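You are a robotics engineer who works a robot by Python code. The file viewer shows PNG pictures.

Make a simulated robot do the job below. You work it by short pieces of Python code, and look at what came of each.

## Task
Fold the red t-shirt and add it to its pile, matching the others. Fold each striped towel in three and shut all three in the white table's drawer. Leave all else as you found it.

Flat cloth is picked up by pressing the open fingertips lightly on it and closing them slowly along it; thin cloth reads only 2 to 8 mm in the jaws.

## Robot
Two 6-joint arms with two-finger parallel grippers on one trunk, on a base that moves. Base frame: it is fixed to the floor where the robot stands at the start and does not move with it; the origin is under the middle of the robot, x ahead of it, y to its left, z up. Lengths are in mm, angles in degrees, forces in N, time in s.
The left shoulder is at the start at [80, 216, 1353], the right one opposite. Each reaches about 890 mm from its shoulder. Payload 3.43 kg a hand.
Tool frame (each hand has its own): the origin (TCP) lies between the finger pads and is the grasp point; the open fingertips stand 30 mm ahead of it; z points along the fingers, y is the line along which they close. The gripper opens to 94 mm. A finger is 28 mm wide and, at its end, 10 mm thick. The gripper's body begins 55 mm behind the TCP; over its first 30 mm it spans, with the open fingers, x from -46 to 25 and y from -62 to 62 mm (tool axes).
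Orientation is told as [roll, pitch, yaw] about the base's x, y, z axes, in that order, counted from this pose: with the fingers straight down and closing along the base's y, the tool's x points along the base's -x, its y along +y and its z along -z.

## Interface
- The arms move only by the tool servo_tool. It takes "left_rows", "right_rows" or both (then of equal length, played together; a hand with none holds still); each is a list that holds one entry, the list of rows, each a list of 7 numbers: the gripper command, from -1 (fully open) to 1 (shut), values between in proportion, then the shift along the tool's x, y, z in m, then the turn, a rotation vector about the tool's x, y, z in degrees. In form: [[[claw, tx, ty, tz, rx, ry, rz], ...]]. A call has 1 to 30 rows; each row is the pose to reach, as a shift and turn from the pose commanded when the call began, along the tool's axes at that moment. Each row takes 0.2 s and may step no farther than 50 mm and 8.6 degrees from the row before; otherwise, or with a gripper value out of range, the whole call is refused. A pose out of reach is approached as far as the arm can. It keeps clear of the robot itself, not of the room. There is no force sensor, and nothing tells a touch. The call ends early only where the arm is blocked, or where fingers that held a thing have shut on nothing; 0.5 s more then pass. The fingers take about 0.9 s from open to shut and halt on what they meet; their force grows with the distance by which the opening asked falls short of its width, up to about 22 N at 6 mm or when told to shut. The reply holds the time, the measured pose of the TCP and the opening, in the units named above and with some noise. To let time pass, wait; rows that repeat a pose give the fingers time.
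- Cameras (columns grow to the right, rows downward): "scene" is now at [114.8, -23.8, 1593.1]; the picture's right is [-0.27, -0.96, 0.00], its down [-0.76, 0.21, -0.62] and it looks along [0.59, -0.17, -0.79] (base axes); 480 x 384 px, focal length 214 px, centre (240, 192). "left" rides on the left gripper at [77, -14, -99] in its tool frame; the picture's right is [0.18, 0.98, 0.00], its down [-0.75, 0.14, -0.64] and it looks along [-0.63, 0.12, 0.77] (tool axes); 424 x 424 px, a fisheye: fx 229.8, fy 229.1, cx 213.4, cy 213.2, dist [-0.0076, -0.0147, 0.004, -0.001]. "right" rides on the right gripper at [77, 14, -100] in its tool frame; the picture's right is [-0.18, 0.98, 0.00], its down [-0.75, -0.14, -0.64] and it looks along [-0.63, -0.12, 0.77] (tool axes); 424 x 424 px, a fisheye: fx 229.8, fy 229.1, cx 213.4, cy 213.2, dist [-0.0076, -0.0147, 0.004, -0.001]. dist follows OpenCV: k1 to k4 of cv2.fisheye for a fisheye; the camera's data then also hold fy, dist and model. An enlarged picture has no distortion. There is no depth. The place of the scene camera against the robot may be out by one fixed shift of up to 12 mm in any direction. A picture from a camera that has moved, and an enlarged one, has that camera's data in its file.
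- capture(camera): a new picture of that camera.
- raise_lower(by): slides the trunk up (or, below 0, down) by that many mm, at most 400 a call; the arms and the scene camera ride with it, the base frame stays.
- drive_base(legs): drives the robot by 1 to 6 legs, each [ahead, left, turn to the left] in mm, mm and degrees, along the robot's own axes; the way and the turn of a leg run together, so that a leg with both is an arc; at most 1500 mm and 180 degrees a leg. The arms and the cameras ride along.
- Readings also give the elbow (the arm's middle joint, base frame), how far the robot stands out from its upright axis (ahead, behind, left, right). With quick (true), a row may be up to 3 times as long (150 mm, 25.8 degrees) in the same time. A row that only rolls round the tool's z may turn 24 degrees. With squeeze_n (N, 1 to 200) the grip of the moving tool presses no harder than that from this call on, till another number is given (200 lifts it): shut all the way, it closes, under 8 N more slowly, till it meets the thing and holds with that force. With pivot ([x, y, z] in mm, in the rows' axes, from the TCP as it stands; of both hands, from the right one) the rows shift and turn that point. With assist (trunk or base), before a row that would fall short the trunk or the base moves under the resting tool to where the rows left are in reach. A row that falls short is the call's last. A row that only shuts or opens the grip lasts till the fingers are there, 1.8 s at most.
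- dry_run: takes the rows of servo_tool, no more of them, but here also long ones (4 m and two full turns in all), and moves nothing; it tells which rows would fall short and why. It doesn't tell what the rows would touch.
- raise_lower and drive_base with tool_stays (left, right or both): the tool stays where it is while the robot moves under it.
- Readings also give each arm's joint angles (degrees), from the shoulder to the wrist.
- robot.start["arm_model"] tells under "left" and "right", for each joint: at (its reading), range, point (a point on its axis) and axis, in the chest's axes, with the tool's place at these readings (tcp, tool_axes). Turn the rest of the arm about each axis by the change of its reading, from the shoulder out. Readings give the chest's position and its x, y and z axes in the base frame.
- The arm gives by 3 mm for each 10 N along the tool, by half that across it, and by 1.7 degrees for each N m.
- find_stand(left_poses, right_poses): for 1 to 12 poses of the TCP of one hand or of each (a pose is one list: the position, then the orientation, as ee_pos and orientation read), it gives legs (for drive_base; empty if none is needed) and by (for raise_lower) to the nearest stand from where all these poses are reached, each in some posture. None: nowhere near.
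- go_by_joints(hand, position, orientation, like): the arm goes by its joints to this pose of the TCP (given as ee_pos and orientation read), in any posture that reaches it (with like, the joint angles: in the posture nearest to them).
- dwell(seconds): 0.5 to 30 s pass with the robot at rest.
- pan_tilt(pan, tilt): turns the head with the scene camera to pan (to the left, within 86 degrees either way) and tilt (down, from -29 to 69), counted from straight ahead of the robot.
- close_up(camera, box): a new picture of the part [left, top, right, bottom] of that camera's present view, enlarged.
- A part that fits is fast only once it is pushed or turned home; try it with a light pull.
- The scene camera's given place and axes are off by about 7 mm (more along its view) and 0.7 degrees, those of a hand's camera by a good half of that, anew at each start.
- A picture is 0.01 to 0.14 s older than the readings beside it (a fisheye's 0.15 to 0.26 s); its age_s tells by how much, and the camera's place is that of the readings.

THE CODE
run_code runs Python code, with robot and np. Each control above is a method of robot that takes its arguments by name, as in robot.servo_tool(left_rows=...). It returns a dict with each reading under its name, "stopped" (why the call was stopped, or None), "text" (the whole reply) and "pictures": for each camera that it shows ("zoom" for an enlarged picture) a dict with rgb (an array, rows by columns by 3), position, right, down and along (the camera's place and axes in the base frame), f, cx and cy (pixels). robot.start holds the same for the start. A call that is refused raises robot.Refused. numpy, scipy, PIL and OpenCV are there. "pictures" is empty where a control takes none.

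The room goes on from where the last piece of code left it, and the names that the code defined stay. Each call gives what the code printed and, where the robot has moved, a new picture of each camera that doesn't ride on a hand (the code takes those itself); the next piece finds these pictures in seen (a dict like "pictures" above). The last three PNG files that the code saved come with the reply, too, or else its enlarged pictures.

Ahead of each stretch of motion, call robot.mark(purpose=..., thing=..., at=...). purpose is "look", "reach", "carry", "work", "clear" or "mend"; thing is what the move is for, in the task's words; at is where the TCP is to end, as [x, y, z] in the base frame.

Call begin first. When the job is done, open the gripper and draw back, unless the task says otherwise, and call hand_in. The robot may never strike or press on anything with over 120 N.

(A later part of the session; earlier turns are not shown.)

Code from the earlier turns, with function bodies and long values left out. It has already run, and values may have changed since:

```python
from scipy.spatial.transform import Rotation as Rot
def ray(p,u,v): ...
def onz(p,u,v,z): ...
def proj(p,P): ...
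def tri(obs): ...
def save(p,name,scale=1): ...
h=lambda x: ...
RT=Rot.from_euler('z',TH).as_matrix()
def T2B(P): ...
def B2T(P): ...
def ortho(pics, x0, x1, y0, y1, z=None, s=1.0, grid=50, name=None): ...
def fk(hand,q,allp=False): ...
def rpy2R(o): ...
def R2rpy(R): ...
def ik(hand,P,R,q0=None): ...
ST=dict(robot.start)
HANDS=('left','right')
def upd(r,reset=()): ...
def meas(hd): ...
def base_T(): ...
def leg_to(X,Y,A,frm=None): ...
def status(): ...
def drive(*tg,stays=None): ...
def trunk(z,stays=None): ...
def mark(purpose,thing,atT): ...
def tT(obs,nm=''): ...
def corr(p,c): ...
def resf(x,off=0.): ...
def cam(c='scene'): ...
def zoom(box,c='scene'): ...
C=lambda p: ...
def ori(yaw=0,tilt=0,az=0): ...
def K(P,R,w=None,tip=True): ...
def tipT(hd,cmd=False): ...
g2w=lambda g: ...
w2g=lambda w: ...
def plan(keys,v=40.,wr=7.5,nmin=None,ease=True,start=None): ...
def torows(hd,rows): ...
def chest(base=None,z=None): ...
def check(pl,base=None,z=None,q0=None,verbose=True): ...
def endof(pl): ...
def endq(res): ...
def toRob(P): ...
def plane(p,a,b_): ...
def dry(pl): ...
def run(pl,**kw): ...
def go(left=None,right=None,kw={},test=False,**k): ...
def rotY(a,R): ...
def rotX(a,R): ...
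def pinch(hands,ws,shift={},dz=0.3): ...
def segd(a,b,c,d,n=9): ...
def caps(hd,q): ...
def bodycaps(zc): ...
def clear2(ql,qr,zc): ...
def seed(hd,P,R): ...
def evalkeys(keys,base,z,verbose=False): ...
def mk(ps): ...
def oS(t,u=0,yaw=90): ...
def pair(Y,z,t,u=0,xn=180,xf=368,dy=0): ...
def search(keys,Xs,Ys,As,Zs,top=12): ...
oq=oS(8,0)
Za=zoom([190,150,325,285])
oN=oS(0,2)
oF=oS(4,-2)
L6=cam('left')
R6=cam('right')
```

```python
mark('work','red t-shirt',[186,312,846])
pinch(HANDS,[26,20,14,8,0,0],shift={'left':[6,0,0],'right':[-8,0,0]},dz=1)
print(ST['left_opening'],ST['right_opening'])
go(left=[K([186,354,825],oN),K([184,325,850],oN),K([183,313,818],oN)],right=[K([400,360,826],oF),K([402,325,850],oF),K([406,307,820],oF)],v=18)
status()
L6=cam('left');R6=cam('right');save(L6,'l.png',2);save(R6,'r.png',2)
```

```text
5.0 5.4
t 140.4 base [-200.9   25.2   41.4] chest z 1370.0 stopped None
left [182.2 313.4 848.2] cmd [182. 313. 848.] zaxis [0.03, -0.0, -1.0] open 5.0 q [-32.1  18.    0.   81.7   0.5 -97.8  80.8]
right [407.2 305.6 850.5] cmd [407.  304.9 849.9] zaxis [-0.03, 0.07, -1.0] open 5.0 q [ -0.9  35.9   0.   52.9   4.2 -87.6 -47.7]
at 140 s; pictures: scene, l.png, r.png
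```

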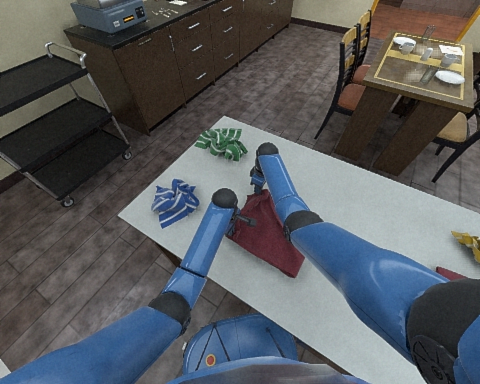

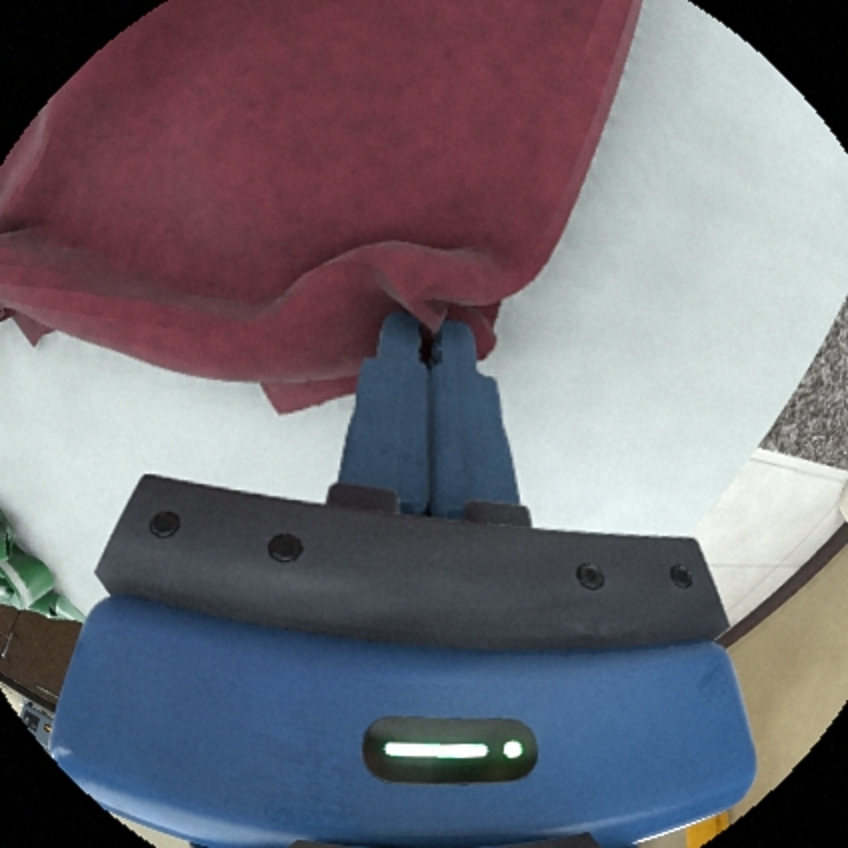

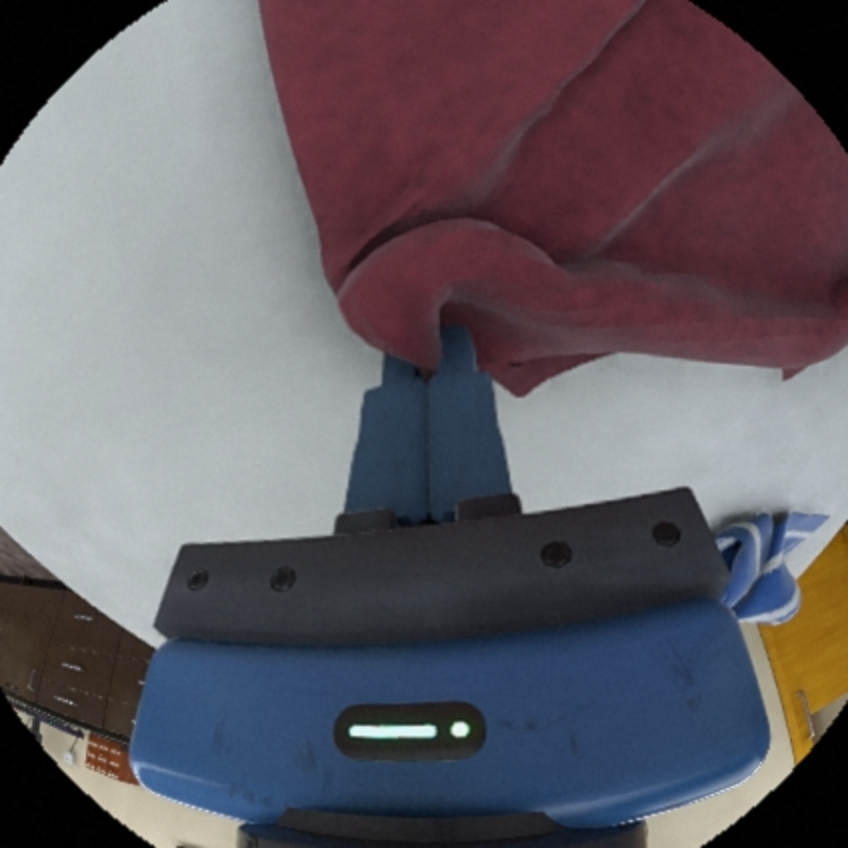

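```python
oN2=oS(5,6);oF2=oS(8,4)
go(left=[K([180,290,870],oS(2,4)),K([176,245,905],oN2),K([176,240,860],oN2),K([178,275,838],oS(2,4)),K([180,313,822],oN)],
   right=[K([406,284,870],oS(6,0)),K([406,238,905],oF2),K([406,233,860],oF2),K([408,268,840],oS(6,0)),K([409,306,824],oF)],v=22)
status()
L6=cam('left');R6=cam('right');save(L6,'l.png',2);save(R6,'r.png',2)
Za=zoom([200,160,325,285]);save(Za,'a.png',2)
```

```text
t 143.5 base [-200.9   25.2   41.4] chest z 1369.9 stopped None
left [179.5 313.6 851.3] cmd [179. 313. 852.] zaxis [0.03, -0.0, -1.0] open 4.8 q [-32.   17.5   0.   83.    0.4 -98.4  80.8]
right [410.5 304.6 853.4] cmd [410.  303.9 853.9] zaxis [-0.03, 0.07, -1.0] open 5.0 q [ -0.6  36.1   0.   53.1   4.2 -87.9 -48.1]
at 144 s; pictures: scene, l.png, r.png, a.png
```

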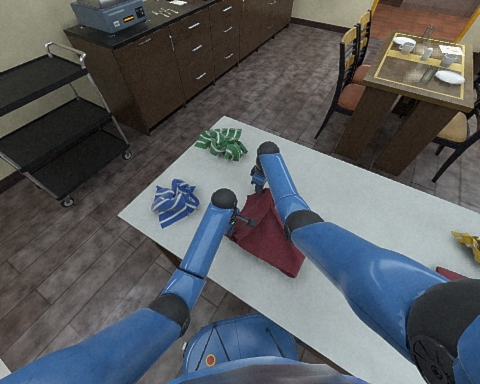

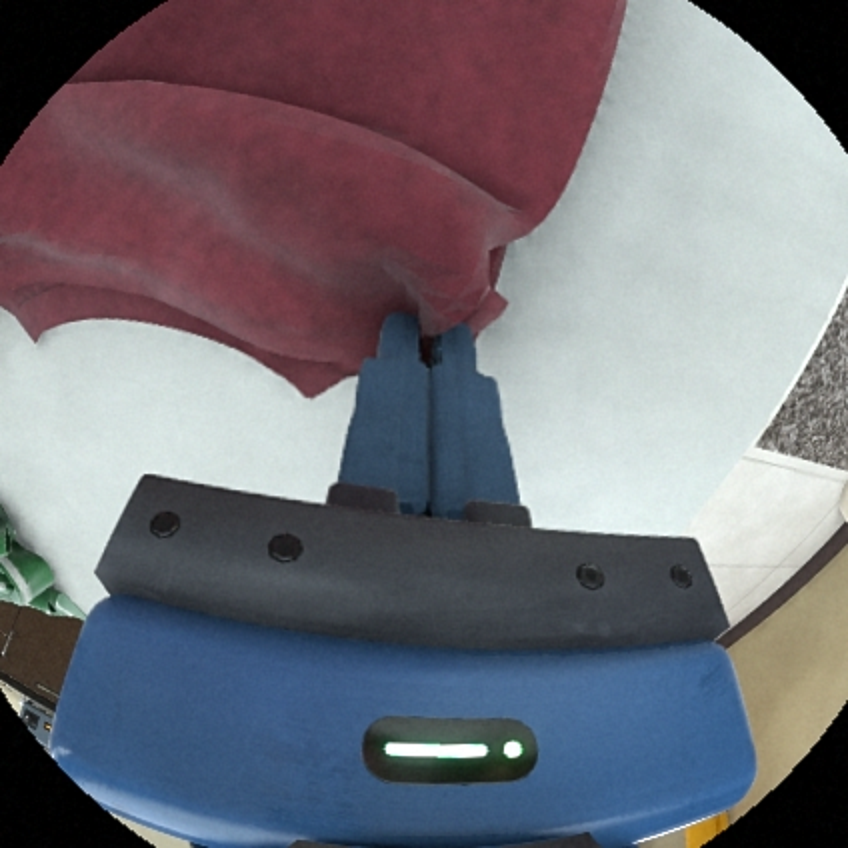

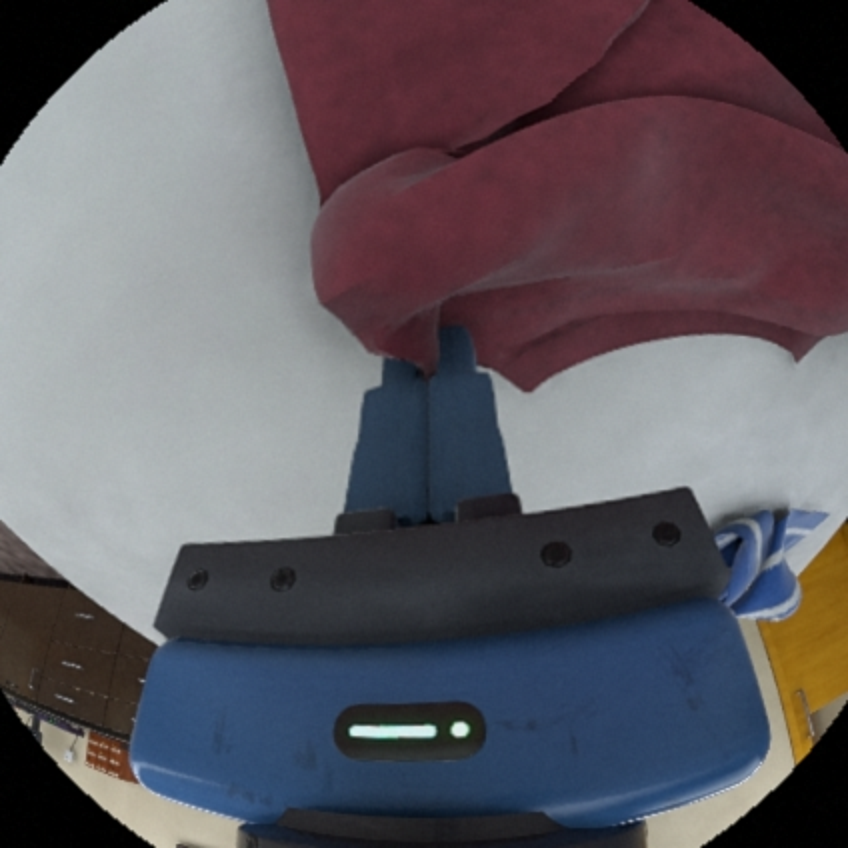

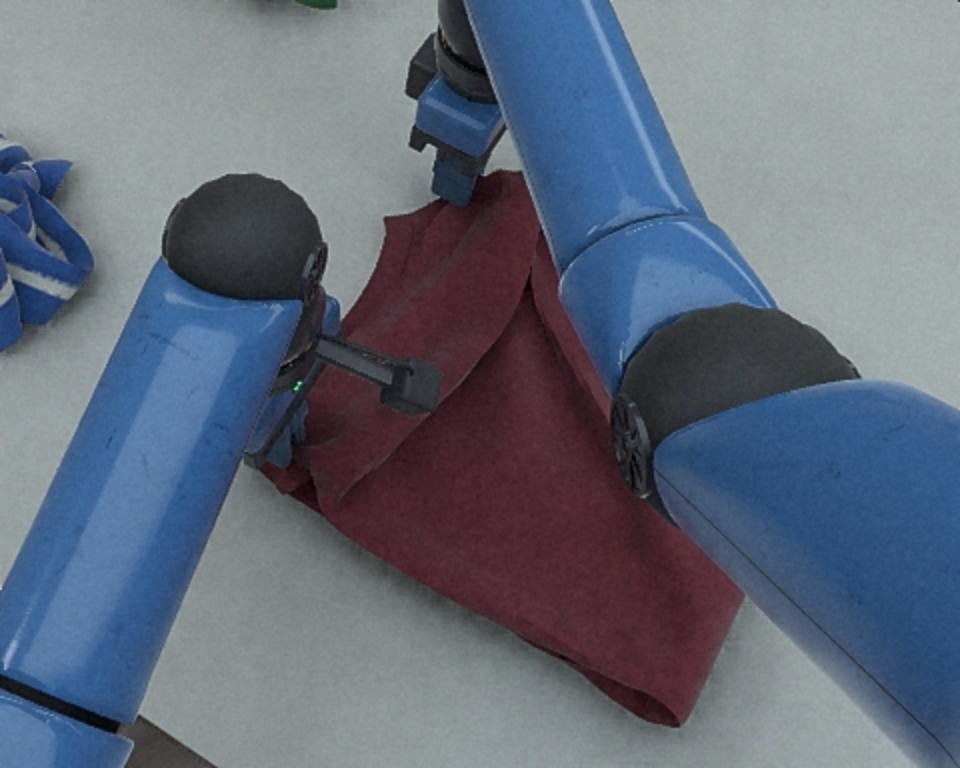

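```python
mark('clear','red t-shirt',[182,315,985])
go(left=[K([180,318,820],oN,40),K([180,318,860],oS(-3,2),50),K([182,305,955],oS(0,14),60)],right=[K([409,311,822],oF,40),K([409,311,860],oS(0,0),50),K([409,300,955],oS(0,14),60)],nmin=[3,1,1],v=30)
kb=mk([pair(330,870,-25,6,186,412,-8),pair(300,840,-42,0,186,412,-10),pair(298,813,-42,0,186,412,-10),pair(298,813,-42,0,208,390,-10),pair(280,880,-30,5,208,390,-10)])
res=[]
for A in(35,41,48):
  for Yb in(90,120,150,180):
    for z in(1270,1300,1330,1370):
        o=evalkeys(kb,(-202,Yb,A),z)
        if o[:,0].max()<1: res.append((A,Yb,z,*o[:,1:].min(0)))
print(np.array(res))
L6=cam('left');R6=cam('right');save(L6,'l.png',2);save(R6,'r.png',2)
```

```text
[]
at 146 s; pictures: scene, l.png, r.png
```

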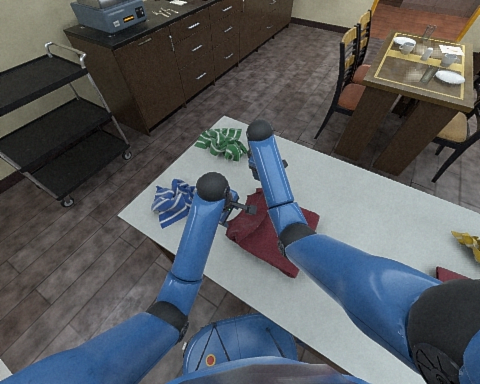

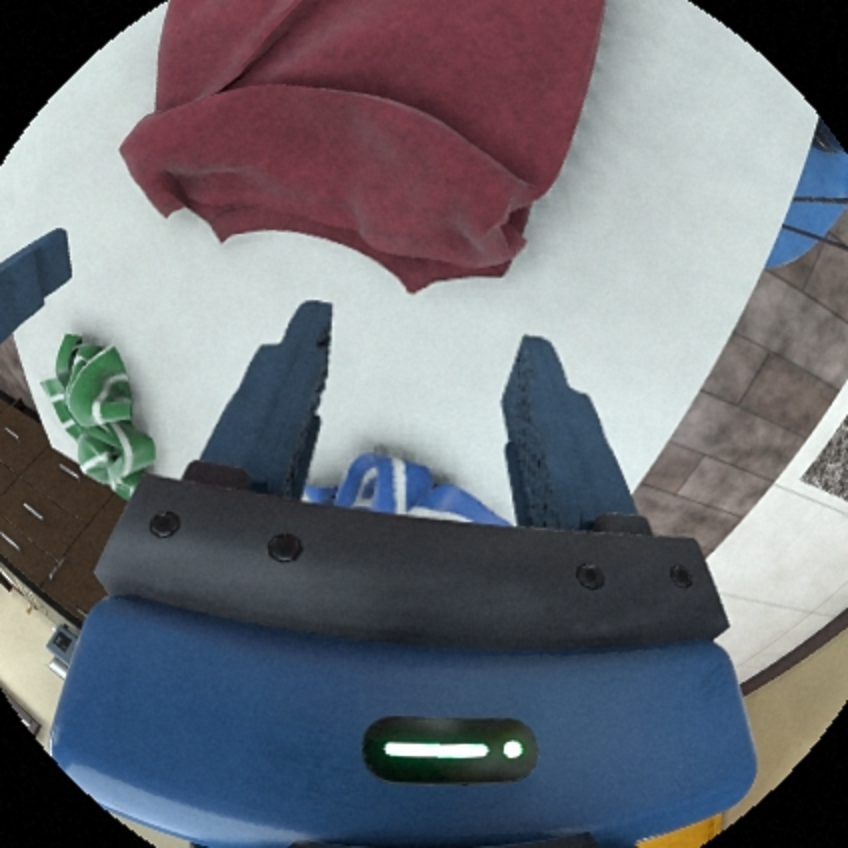

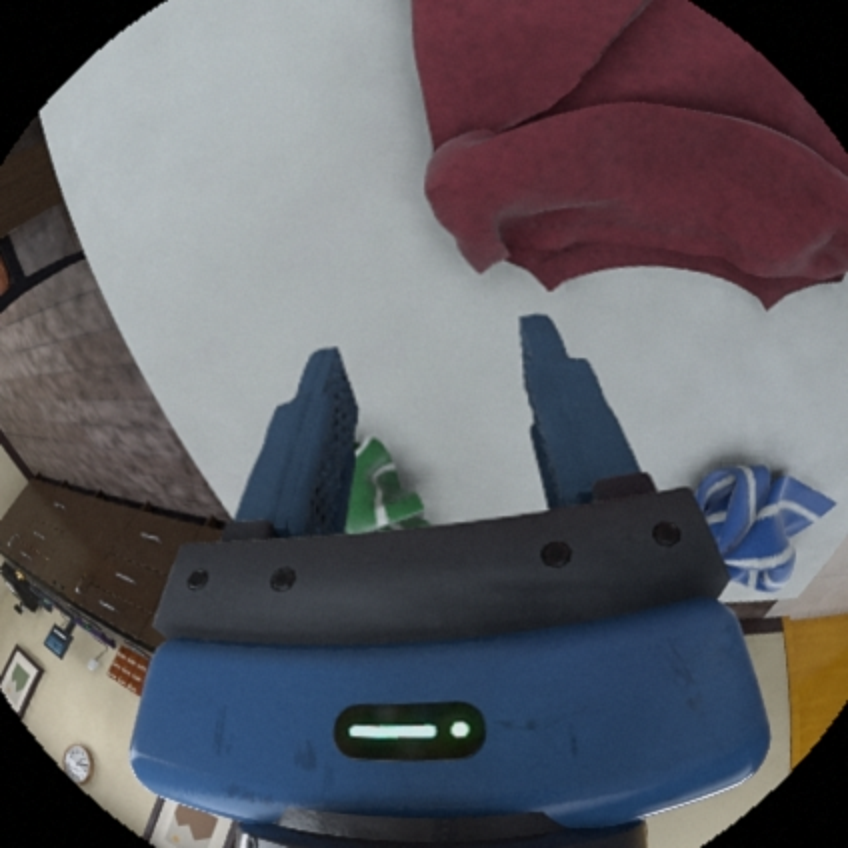

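```python
for b,z in(((-202,130,41),1300),((-202,180,41),1370)):
    print(b,z);evalkeys(kb,b,z,True)
Lz=zoom([40,20,290,170],'left');Rz=zoom([190,20,424,170],'right')
o1=ortho([Lz],120,300,180,380,z=810,s=3);o2=ortho([Rz],300,480,180,380,z=810,s=3);save(np.vstack([o2,o1]),'o.png')
save(Lz,'l.png',2);save(Rz,'r.png',2)
```

```text
(-202, 130, 41) 1300
0 err 13.6 arms -5 body 69 margin 0 [ -30.3   19.4   97.6   28.1 -113.3   90.2] [  -5.    35.7   69.4  -24.9 -115.   -52. ]
1 err 5.1 arms 8 body 82 margin 0 [ -27.6   21.1   82.5   43.5 -109.1   89.4] [  -5.    45.8   39.4  -31.1 -115.   -49.7]
2 err 0.0 arms 17 body 80 margin 4 [ -27.8   20.7   78.3   42.5 -105.5   86.3] [  -4.9   45.5   35.7  -30.  -111.2  -47.5]
3 err 2.4 arms -13 body 97 margin 0 [ -28.4   24.5   72.5   42.2 -103.6   85.3] [  -6.5   41.2   43.4  -30.1 -115.   -48. ]
4 err 40.5 arms -25 body 76 margin 0 [ -34.7   22.6   92.7   32.7 -110.6   95.4] [  -4.5   25.6   84.4  -32.2 -115.   -58.7]
(-202, 180, 41) 1370
0 err 0.0 arms -11 body 54 margin 5 [ -36.6   15.5   90.3   25.9 -100.7   90.3] [  -1.    28.6   70.3  -23.7 -110.4  -52.7]
1 err 0.0 arms 13 body 76 margin 7 [-33.5  19.3  72.7  41.9 -96.5  85.7] [  -1.5   38.3   41.2  -31.3 -108.   -49.7]
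2 err 0.0 arms 39 body 78 margin 7 [-33.7  19.9  66.9  41.6 -92.5  82.5] [  -1.3   41.7   29.6  -30.2 -100.9  -45.5]
3 err 0.0 arms 7 body 96 margin 9 [-34.   24.2  60.3  41.6 -90.5  81.1] [  -2.9   35.7   40.8  -30.1 -106.2  -46.9]
4 err 6.5 arms -48 body 63 margin 0 [-40.7  19.6  84.5  30.4 -98.   94.3] [   0.4   21.7   80.8  -29.  -115.   -58.1]
at 146 s; pictures: o.png, l.png, r.png
```

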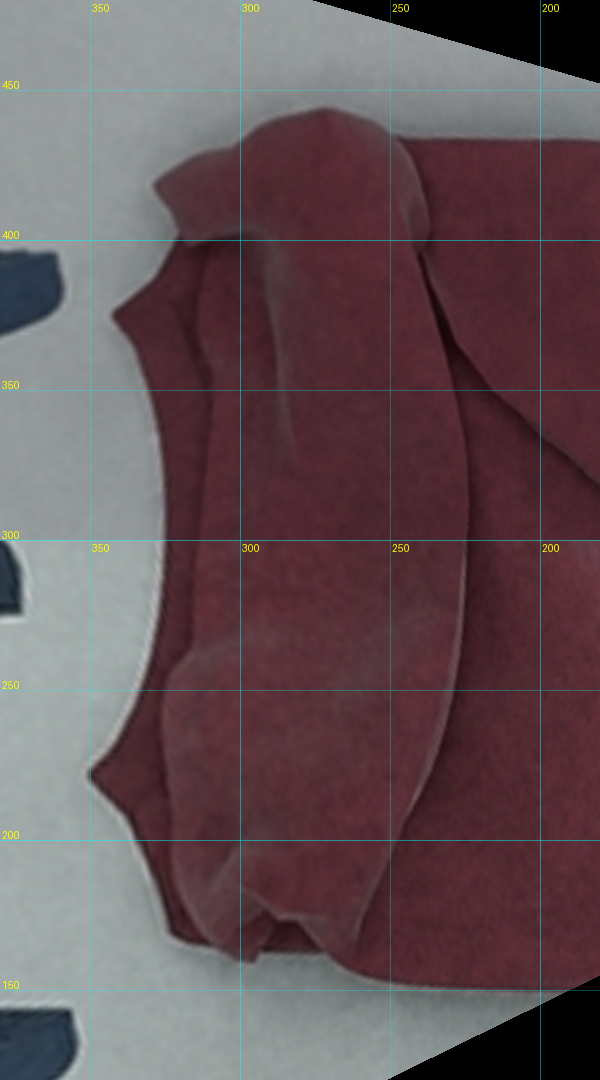

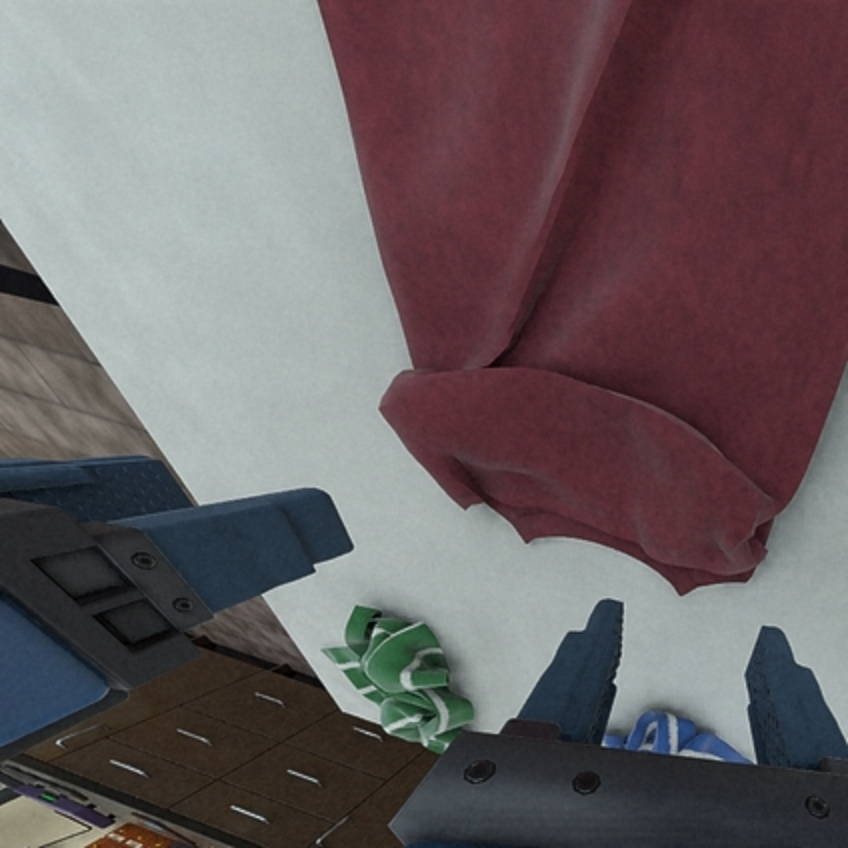

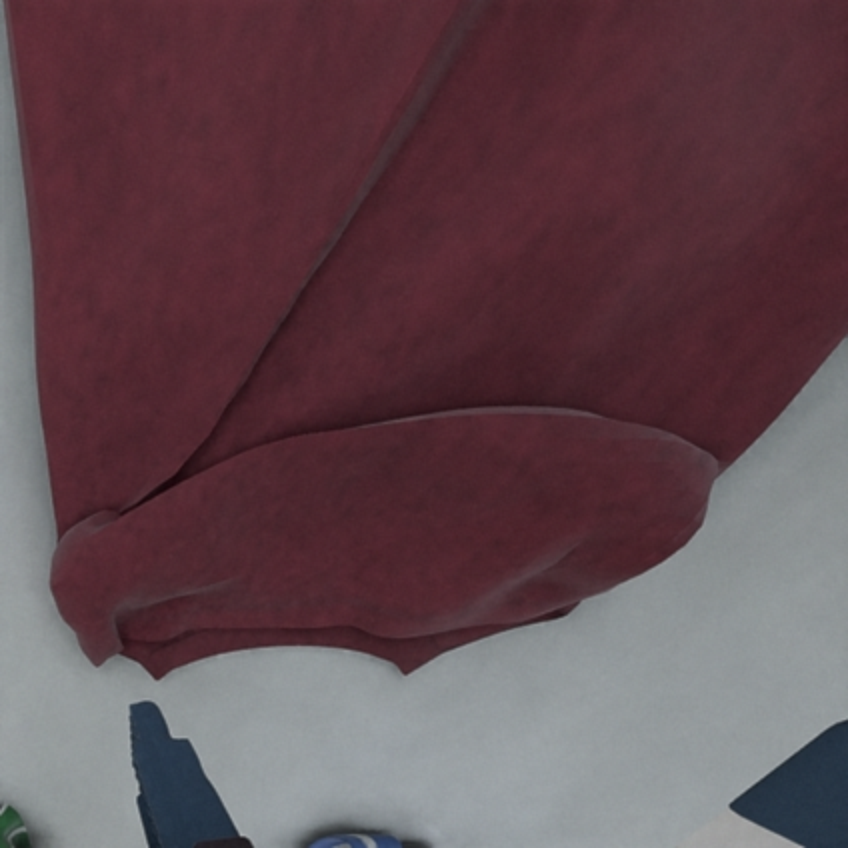

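```python
def rotZ(a,R): return RT@Rot.from_euler('z',a,degrees=True).as_matrix()@RT.T@R
def pr(cx,cy,z,phi,t,sep=196,u=0,w=None):
    d=np.array([np.cos(np.radians(phi)),np.sin(np.radians(phi)),0])*sep/2;c=np.array([cx,cy,z],float);R=rotZ(phi,oS(t,u))
    return K(c-d,R,w),K(c+d,R,w)
B2=(-202,175,41)
def relp(b,a,l): 
    c,s=np.cos(np.radians(b[2])),np.sin(np.radians(b[2]));return b[0]+a*c-l*s,b[1]+a*s+l*c
print(relp(B2,600,0))
cands={
'a':[pr(298,293,813,-2,-42),pr(296,320,835,-6,-34),pr(290,360,860,-14,-20),pr(280,420,900,-25,0),pr(265,490,970,-38,30),pr(250,560,1075,-49,65)],
'b':[pr(298,293,813,-2,-42),pr(296,305,835,-10,-34),pr(290,325,860,-22,-20),pr(280,360,900,-35,0),pr(265,430,970,-45,30),pr(250,560,1075,-49,65)],
}
for k,c in cands.items(): print(k);evalkeys(mk(c),B2,1370,True)
```

```text
(np.float64(250.82574813366318), np.float64(568.6354173943043))
a
0 err 0.0 arms 24 body 96 margin 9 [-33.6  23.8  60.9  41.4 -92.3  79.5] [  -2.6   40.2   32.4  -28.8 -103.6  -43.5]
1 err 0.0 arms 9 body 99 margin 5 [-32.9  24.1  68.1  33.4 -99.7  79.4] [  -1.7   35.8   48.5  -23.1 -109.6  -44.2]
2 err 0.0 arms 22 body 100 margin 1 [ -32.8   24.5   76.6   19.4 -107.9   72.7] [   0.2   30.4   67.   -12.4 -113.5  -38.6]
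3 err 0.0 arms 42 body 92 margin 3 [ -32.4   22.3   89.9    0.  -112.2   56.4] [   0.6   23.1   88.7    0.  -111.8  -24.6]
4 err 0.0 arms 42 body 56 margin 15 [ -31.4   13.5  110.5  -20.  -100.3   34.6] [ -4.2  10.6 114.6   3.4 -95.3  -5.6]
5 err 0.0 arms 42 body 43 margin 21 [-22.3   2.3 125.4 -22.1 -66.1  19.2] [-20.3   1.6 126.1 -20.2 -65.6  17.6]
b
0 err 0.0 arms 24 body 96 margin 9 [-33.6  23.8  60.9  41.4 -92.3  79.5] [  -2.6   40.2   32.4  -28.8 -103.6  -43.5]
1 err 0.0 arms 9 body 99 margin 3 [ -34.1   25.8   65.4   33.  -100.4   76.5] [   0.7   33.5   52.6  -22.6 -111.9  -43.4]
2 err 8.7 arms 28 body 96 margin 0 [ -35.9   26.6   73.2   18.7 -108.3   67.5] [   5.    24.9   75.3  -12.  -115.   -35.9]
3 err 2.5 arms 42 body 81 margin 0 [ -37.9   22.9   88.9    0.  -111.9   51.9] [   7.5   14.8  100.8    0.  -115.   -21.5]
4 err 0.0 arms 42 body 42 margin 15 [ -37.2   12.4  112.   -19.6 -100.4   33.5] [  0.8   2.8 124.6   2.4 -97.5  -3.8]
5 err 0.0 arms 42 body 43 margin 21 [-22.3   2.3 125.4 -22.1 -66.1  19.2] [-20.3   1.6 126.1 -20.2 -65.6  17.6]
at 146 s; pictures: none, as the robot has not moved
```

```python
mark('reach','red t-shirt',[187,320,862])
r=drive(B2);print(r['stopped'])
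oN=oS(-42,5);oF=oS(-42,-5)
pl=go(left=[K([180,385,895],oS(-14,8),60),K([185,325,858],oS(-32,6)),K([187,297,840],oN)],right=[K([410,378,895],oS(-12,5),60),K([409,320,858],oS(-30,0)),K([408,292,842],oF)],test=True)
```

```text
None
every row is in reach
left 8 rows, max err 0.0 bad [] qmin [ -33.4   14.6   75.9    5.1 -110.    82.2] qmax [-32.3  17.  107.1  42.4 -94.2  87.4] maxstep 6
right 8 rows, max err 0.0 bad [] qmin [  -5.2   30.7   29.7  -28.  -110.3  -51.7] qmax [  -1.6   44.5   82.3  -10.9 -106.3  -47.1] maxstep 12
at 148 s; pictures: scene
```

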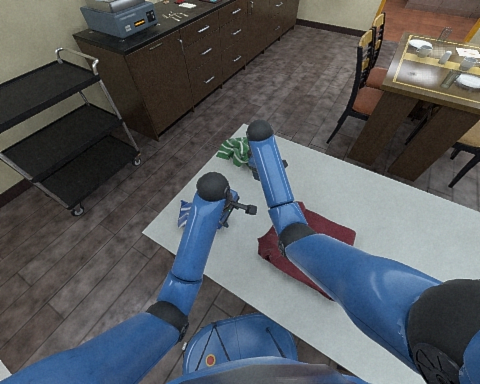

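```python
status()
for tt,uF in((-42,-5),(-42,-2),(-40,-3),(-38,-3)):
    oN=oS(tt,5);oF=oS(tt,uF)
    pl=plan({'left':[K([180,385,895],oS(-14,8),60),K([185,325,858],oS(-32,6)),K([187,296,840],oN),K([187,296,809],oN),K([201,296,809],oN)],'right':[K([410,378,895],oS(-12,5),60),K([409,320,858],oS(-30,0)),K([408,291,842],oF),K([408,291,809],oF),K([394,291,809],oF)]})
    print(tt,uF,dry(pl));check(pl)
```

```text
t 148.1 base [-201.3  175.2   40.7] chest z 1369.9 stopped None
left [177.  448.2 984.5] cmd [177.  448.2 984.5] zaxis [0.24, 0.0, -0.97] open 58.7 q [ -32.3   15.8    0.   109.2    2.1 -111.1   82.1]
right [404.  442.2 984.5] cmd [404.  442.2 984.5] zaxis [0.24, 0.0, -0.97] open 61.1 q [  -6.2   31.3    0.    84.3  -10.6 -105.8  -46.3]
-42 -5 right hand would fall short: row 8 (row 8: the arm is stretched; short by 11.0 mm and 1.0 degrees; another posture of the arm reaches the last pose; with assist the robot looks for a place from which the rows are in reach)
left 9 rows, max err 0.0 bad [] qmin [ -33.4   14.6   65.5    5.2 -110.    77.7] qmax [-32.5  20.3 107.   42.3 -88.6  87.3] maxstep 8
right 9 rows, max err 5.6 bad [7] qmin [  -5.2   30.7   12.5  -27.8 -110.3  -52. ] qmax [ -1.4  50.3  82.2 -10.9 -94.7 -43.2] maxstep 25
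-42 -2 right hand would fall short: row 8 (row 8: the arm is stretched; short by 3.0 mm and 0.0 degrees; another posture of the arm reaches the last pose; with assist the robot looks for a place from which the rows are in reach)
left 9 rows, max err 0.0 bad [] qmin [ -33.4   14.6   65.5    5.1 -110.    77.7] qmax [-32.5  20.3 107.   42.3 -88.6  87.3] maxstep 8
right 9 rows, max err 1.9 bad [7] qmin [  -5.2   30.7    2.   -29.2 -110.3  -51.7] qmax [ -1.7  54.3  82.3 -10.9 -89.9 -38.1] maxstep 28
-40 -3 every row is in reach
left 9 rows, max err 0.0 bad [] qmin [ -33.5   14.6   67.1    5.  -110.    79.1] qmax [-32.7  19.8 107.1  40.4 -88.6  87.3] maxstep 7
right 9 rows, max err 0.0 bad [] qmin [  -5.2   30.7   19.4  -27.9 -110.3  -51.8] qmax [ -1.3  47.1  82.3 -10.9 -96.9 -44.6] maxstep 24
-38 -3 every row is in reach
left 8 rows, max err 0.0 bad [] qmin [ -34.2   14.6   68.6    5.3 -109.9   80.4] qmax [-32.7  19.4 106.9  38.4 -88.7  87.2] maxstep 8
right 8 rows, max err 0.0 bad [] qmin [  -5.1   30.8   30.2  -26.4 -110.3  -52.6] qmax [  -0.9   42.3   82.1  -11.  -100.7  -47.2] maxstep 18
at 148 s; pictures: scene
```

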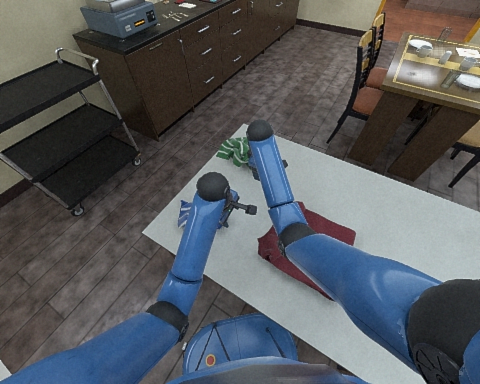

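```python
oN=oS(-38,5);oF=oS(-38,-4)
go(left=[K([180,385,895],oS(-14,8),60),K([185,325,858],oS(-30,6)),K([187,296,838],oN)],right=[K([410,378,895],oS(-12,5),60),K([409,320,858],oS(-28,0)),K([408,291,840],oF)],v=32)
status()
L6=cam('left');R6=cam('right');save(L6,'l.png',2);save(R6,'r.png',2)
o1=ortho([L6],120,300,180,380,z=805,s=3);o2=ortho([R6],300,480,180,380,z=805,s=3);save(np.vstack([o2,o1]),'o.png')
```

```text
t 150.8 base [-201.4  175.7   40.8] chest z 1369.9 stopped None
left [184.4 316.  860.9] cmd [184.9 314.5 861.6] zaxis [0.07, -0.62, -0.78] open 58.7 q [-34.1  16.4   0.   78.2  38.7 -93.9  84.4]
right [409.1 312.4 863.6] cmd [409.6 309.5 863.6] zaxis [-0.05, -0.62, -0.78] open 61.1 q [  -0.9   39.1    0.    41.6  -26.7 -108.6  -51.9]
at 151 s; pictures: scene, l.png, r.png, o.png
```

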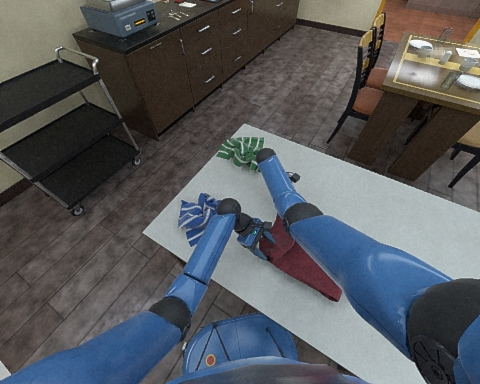

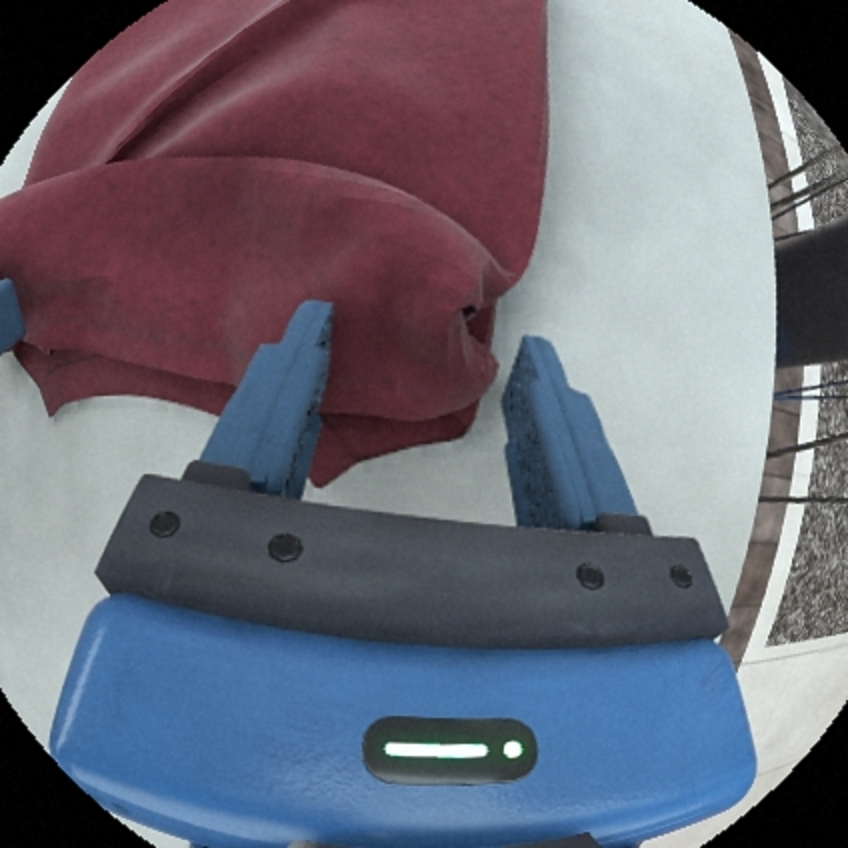

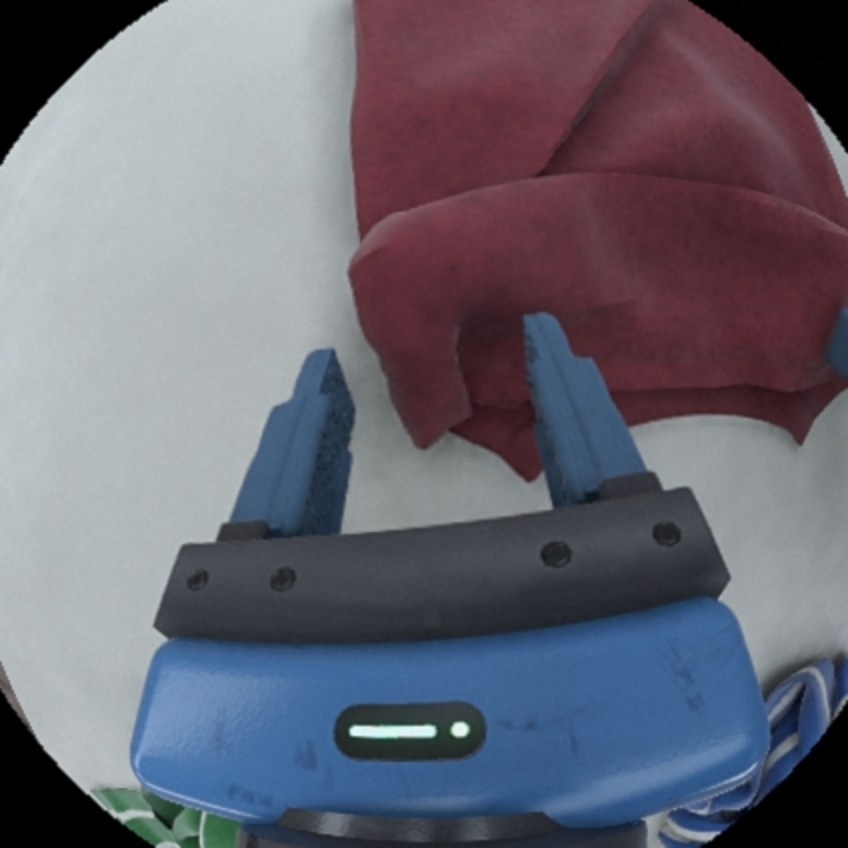

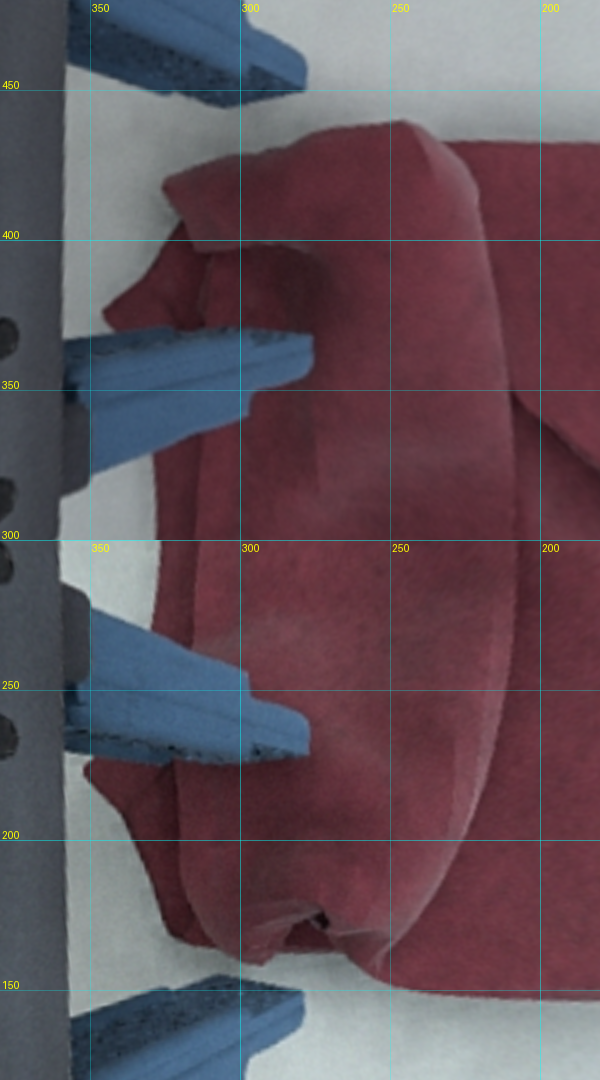

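```python
go(left=[K([188,294,820],oN),K([188,294,808.5],oN)],right=[K([405,286,820],oF),K([405,286,808],oF)],v=[12,6])
print(tipT('left'),tipT('right'))
mark('work','red t-shirt',[203,313,833])
pinch(HANDS,[54,48,42,36,30,24,18,10,0,0],shift={'left':[15,0,0],'right':[-15,0,0]},dz=0)
status();print(tipT('left'),tipT('right'))
L6=cam('left');R6=cam('right');save(L6,'l.png',2);save(R6,'r.png',2)
```

```text
[187.8 294.7 812.9] [403.9 288.2 811.7]
t 154.2 base [-201.4  175.7   40.8] chest z 1369.9 stopped None
left [200.1 314.3 837.4] cmd [200.9 312.5 832.1] zaxis [0.07, -0.62, -0.78] open 8.2 q [-34.4  19.6   0.   69.   38.8 -88.8  80.5]
right [391.3 307.2 836.4] cmd [391.6 304.5 831.6] zaxis [-0.05, -0.62, -0.78] open 8.8 q [  -1.6   37.6    0.    38.8  -25.9 -105.5  -49.1]
[202.3 295.6 814. ] [389.7 288.5 813. ]
at 154 s; pictures: scene, l.png, r.png
```

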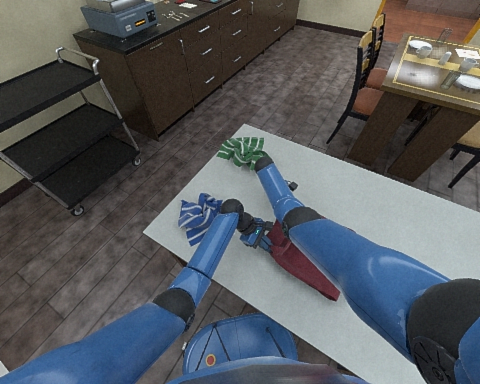

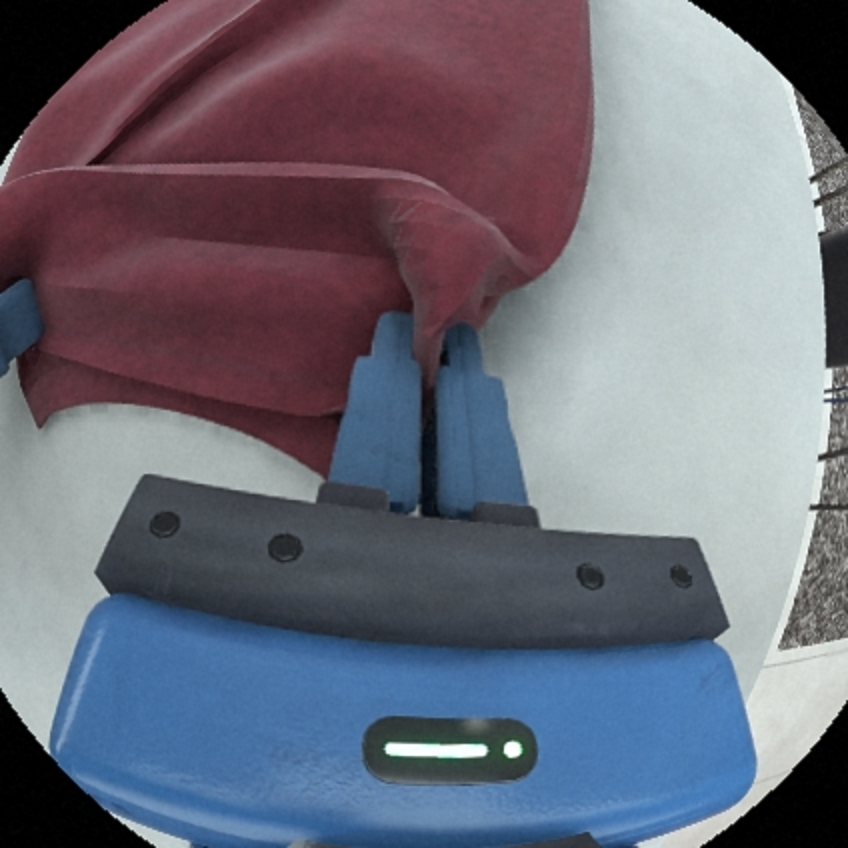

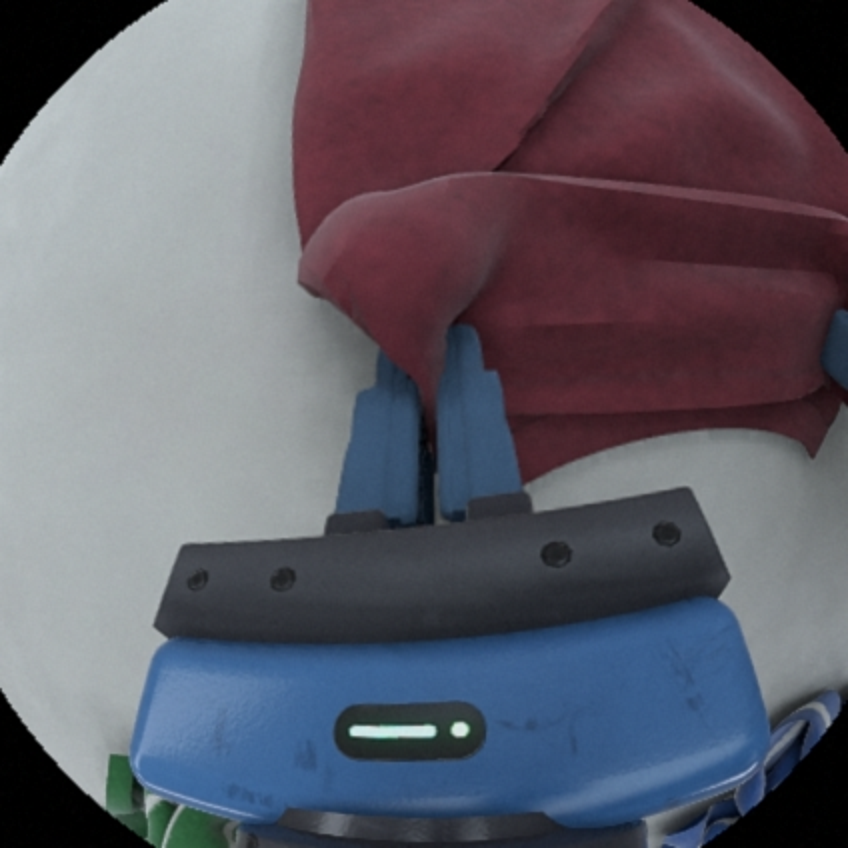

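```python
mark('carry','red t-shirt',[200,314,900])
trunk(1432)
status()
L6=cam('left');R6=cam('right');save(L6,'l.png',2);save(R6,'r.png',2)
Za=zoom([225,180,365,292]);save(Za,'a.png',2)
```

```text
t 155.5 base [-201.4  175.7   40.8] chest z 1431.5 stopped None
left [201.  314.4 893.4] cmd [201.  314.4 893.4] zaxis [0.07, -0.62, -0.78] open 7.7 q [-34.5  19.8   0.   68.1  38.5 -88.4  80.4]
right [391.9 306.9 893.3] cmd [391.9 306.9 893.3] zaxis [-0.06, -0.62, -0.78] open 8.5 q [  -1.6   37.3    0.    39.   -25.6 -105.1  -49.1]
at 156 s; pictures: scene, l.png, r.png, a.png
```

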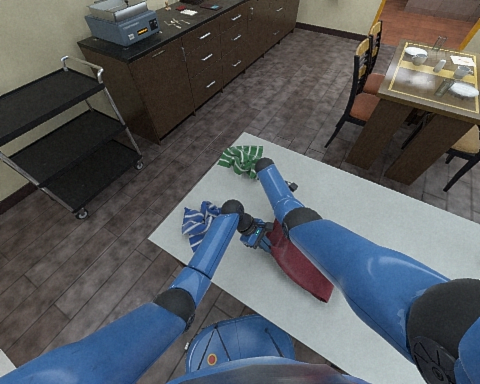

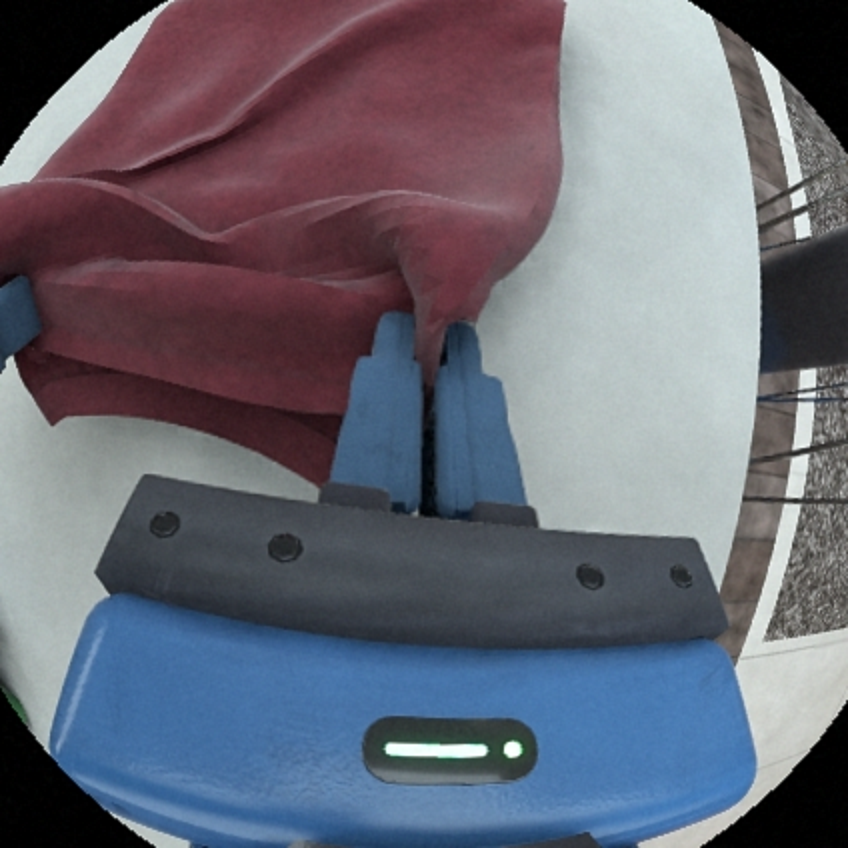

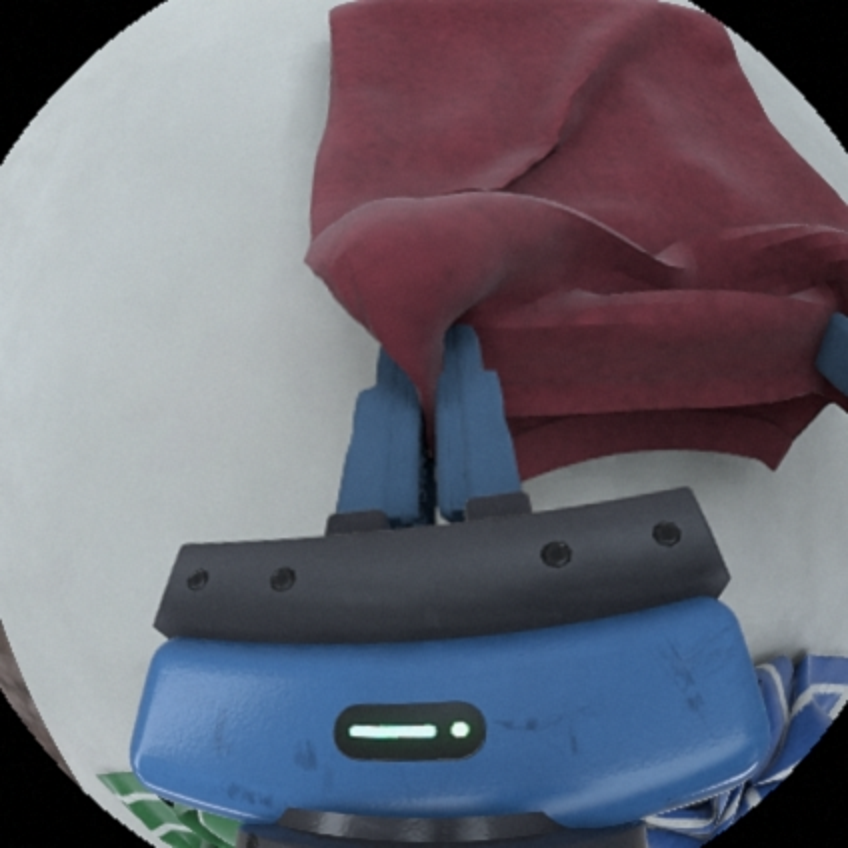

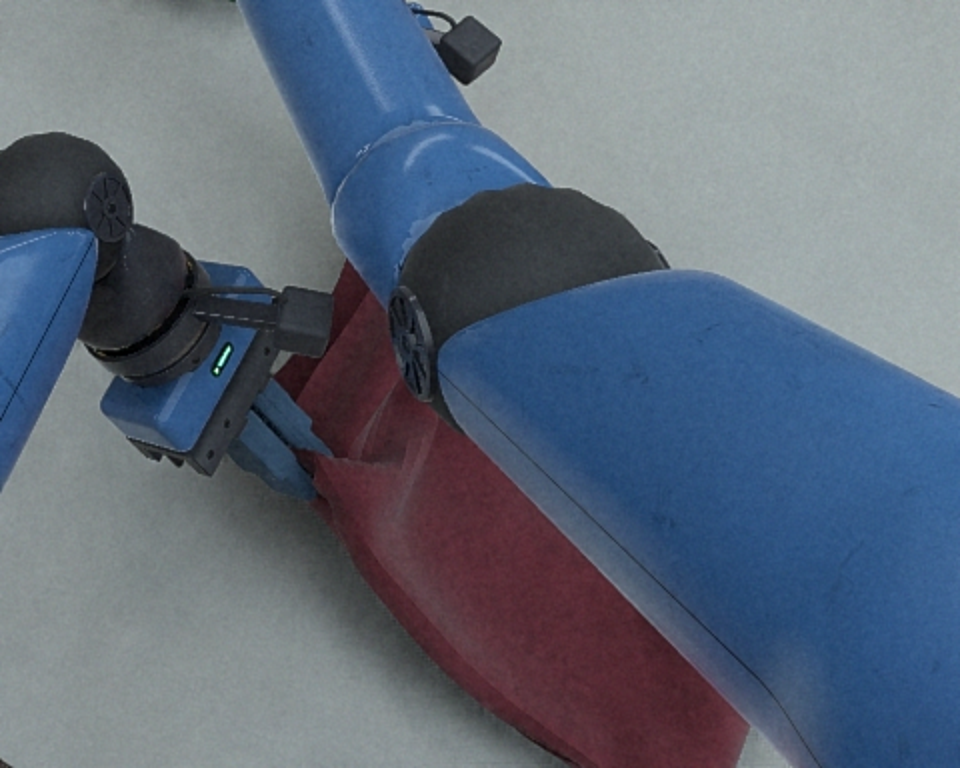

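```python
mark('carry','red t-shirt',[240,555,1255])
trunk(1503)
print(tipT('left'),tipT('right'))
b=base_T();cx,cy=relp(b,590,0);ph=b[2]-90
ks=mk([pr(295,320,966,-6,-30,190),pr(290,360,992,-14,-17,190),pr(280,420,1035,-25,3,190),pr(265,490,1120,-38,32,192),pr(cx,cy,1245,ph,68,194)])
pl=go(left=ks['left'],right=ks['right'],v=26,wr=6,test=True)
```

```text
[202.9 295.2 941.1] [390.  288.3 941. ]
every row is in reach
left 21 rows, max err 0.0 bad [] qmin [ -34.5    3.7   68.6  -24.6 -111.    17. ] qmax [-21.9  24.4 129.1  36.1 -67.9  80.9] maxstep 6
right 21 rows, max err 0.0 bad [] qmin [ -21.9    3.6   43.7  -24.3 -112.7  -48.3] qmax [  0.8  35.9 129.2   4.4 -68.   17.3] maxstep 9
at 157 s; pictures: scene
```

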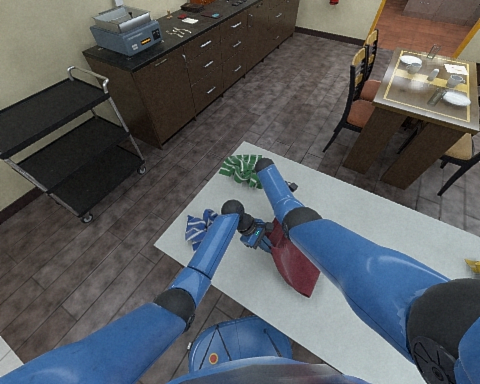

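```python
run(pl);status()
L6=cam('left');R6=cam('right');save(L6,'l.png',2);save(R6,'r.png',2)
Za=zoom([130,110,330,290]);save(Za,'a.png',2)
```

```text
t 162.2 base [-201.4  175.7   40.8] chest z 1503.3 stopped None
left [ 160.3  615.9 1257. ] cmd [ 161.   616.3 1256.2] zaxis [0.7, 0.61, -0.38] open 7.2 q [-22.    3.7   0.  129.4 -21.8 -68.2  16.9]
right [ 285.8  468.9 1256.9] cmd [ 287.7  469.4 1256.2] zaxis [0.7, 0.61, -0.37] open 8.2 q [-22.    3.3   0.  129.7 -21.9 -67.7  17. ]
at 163 s; pictures: scene, l.png, r.png, a.png
```

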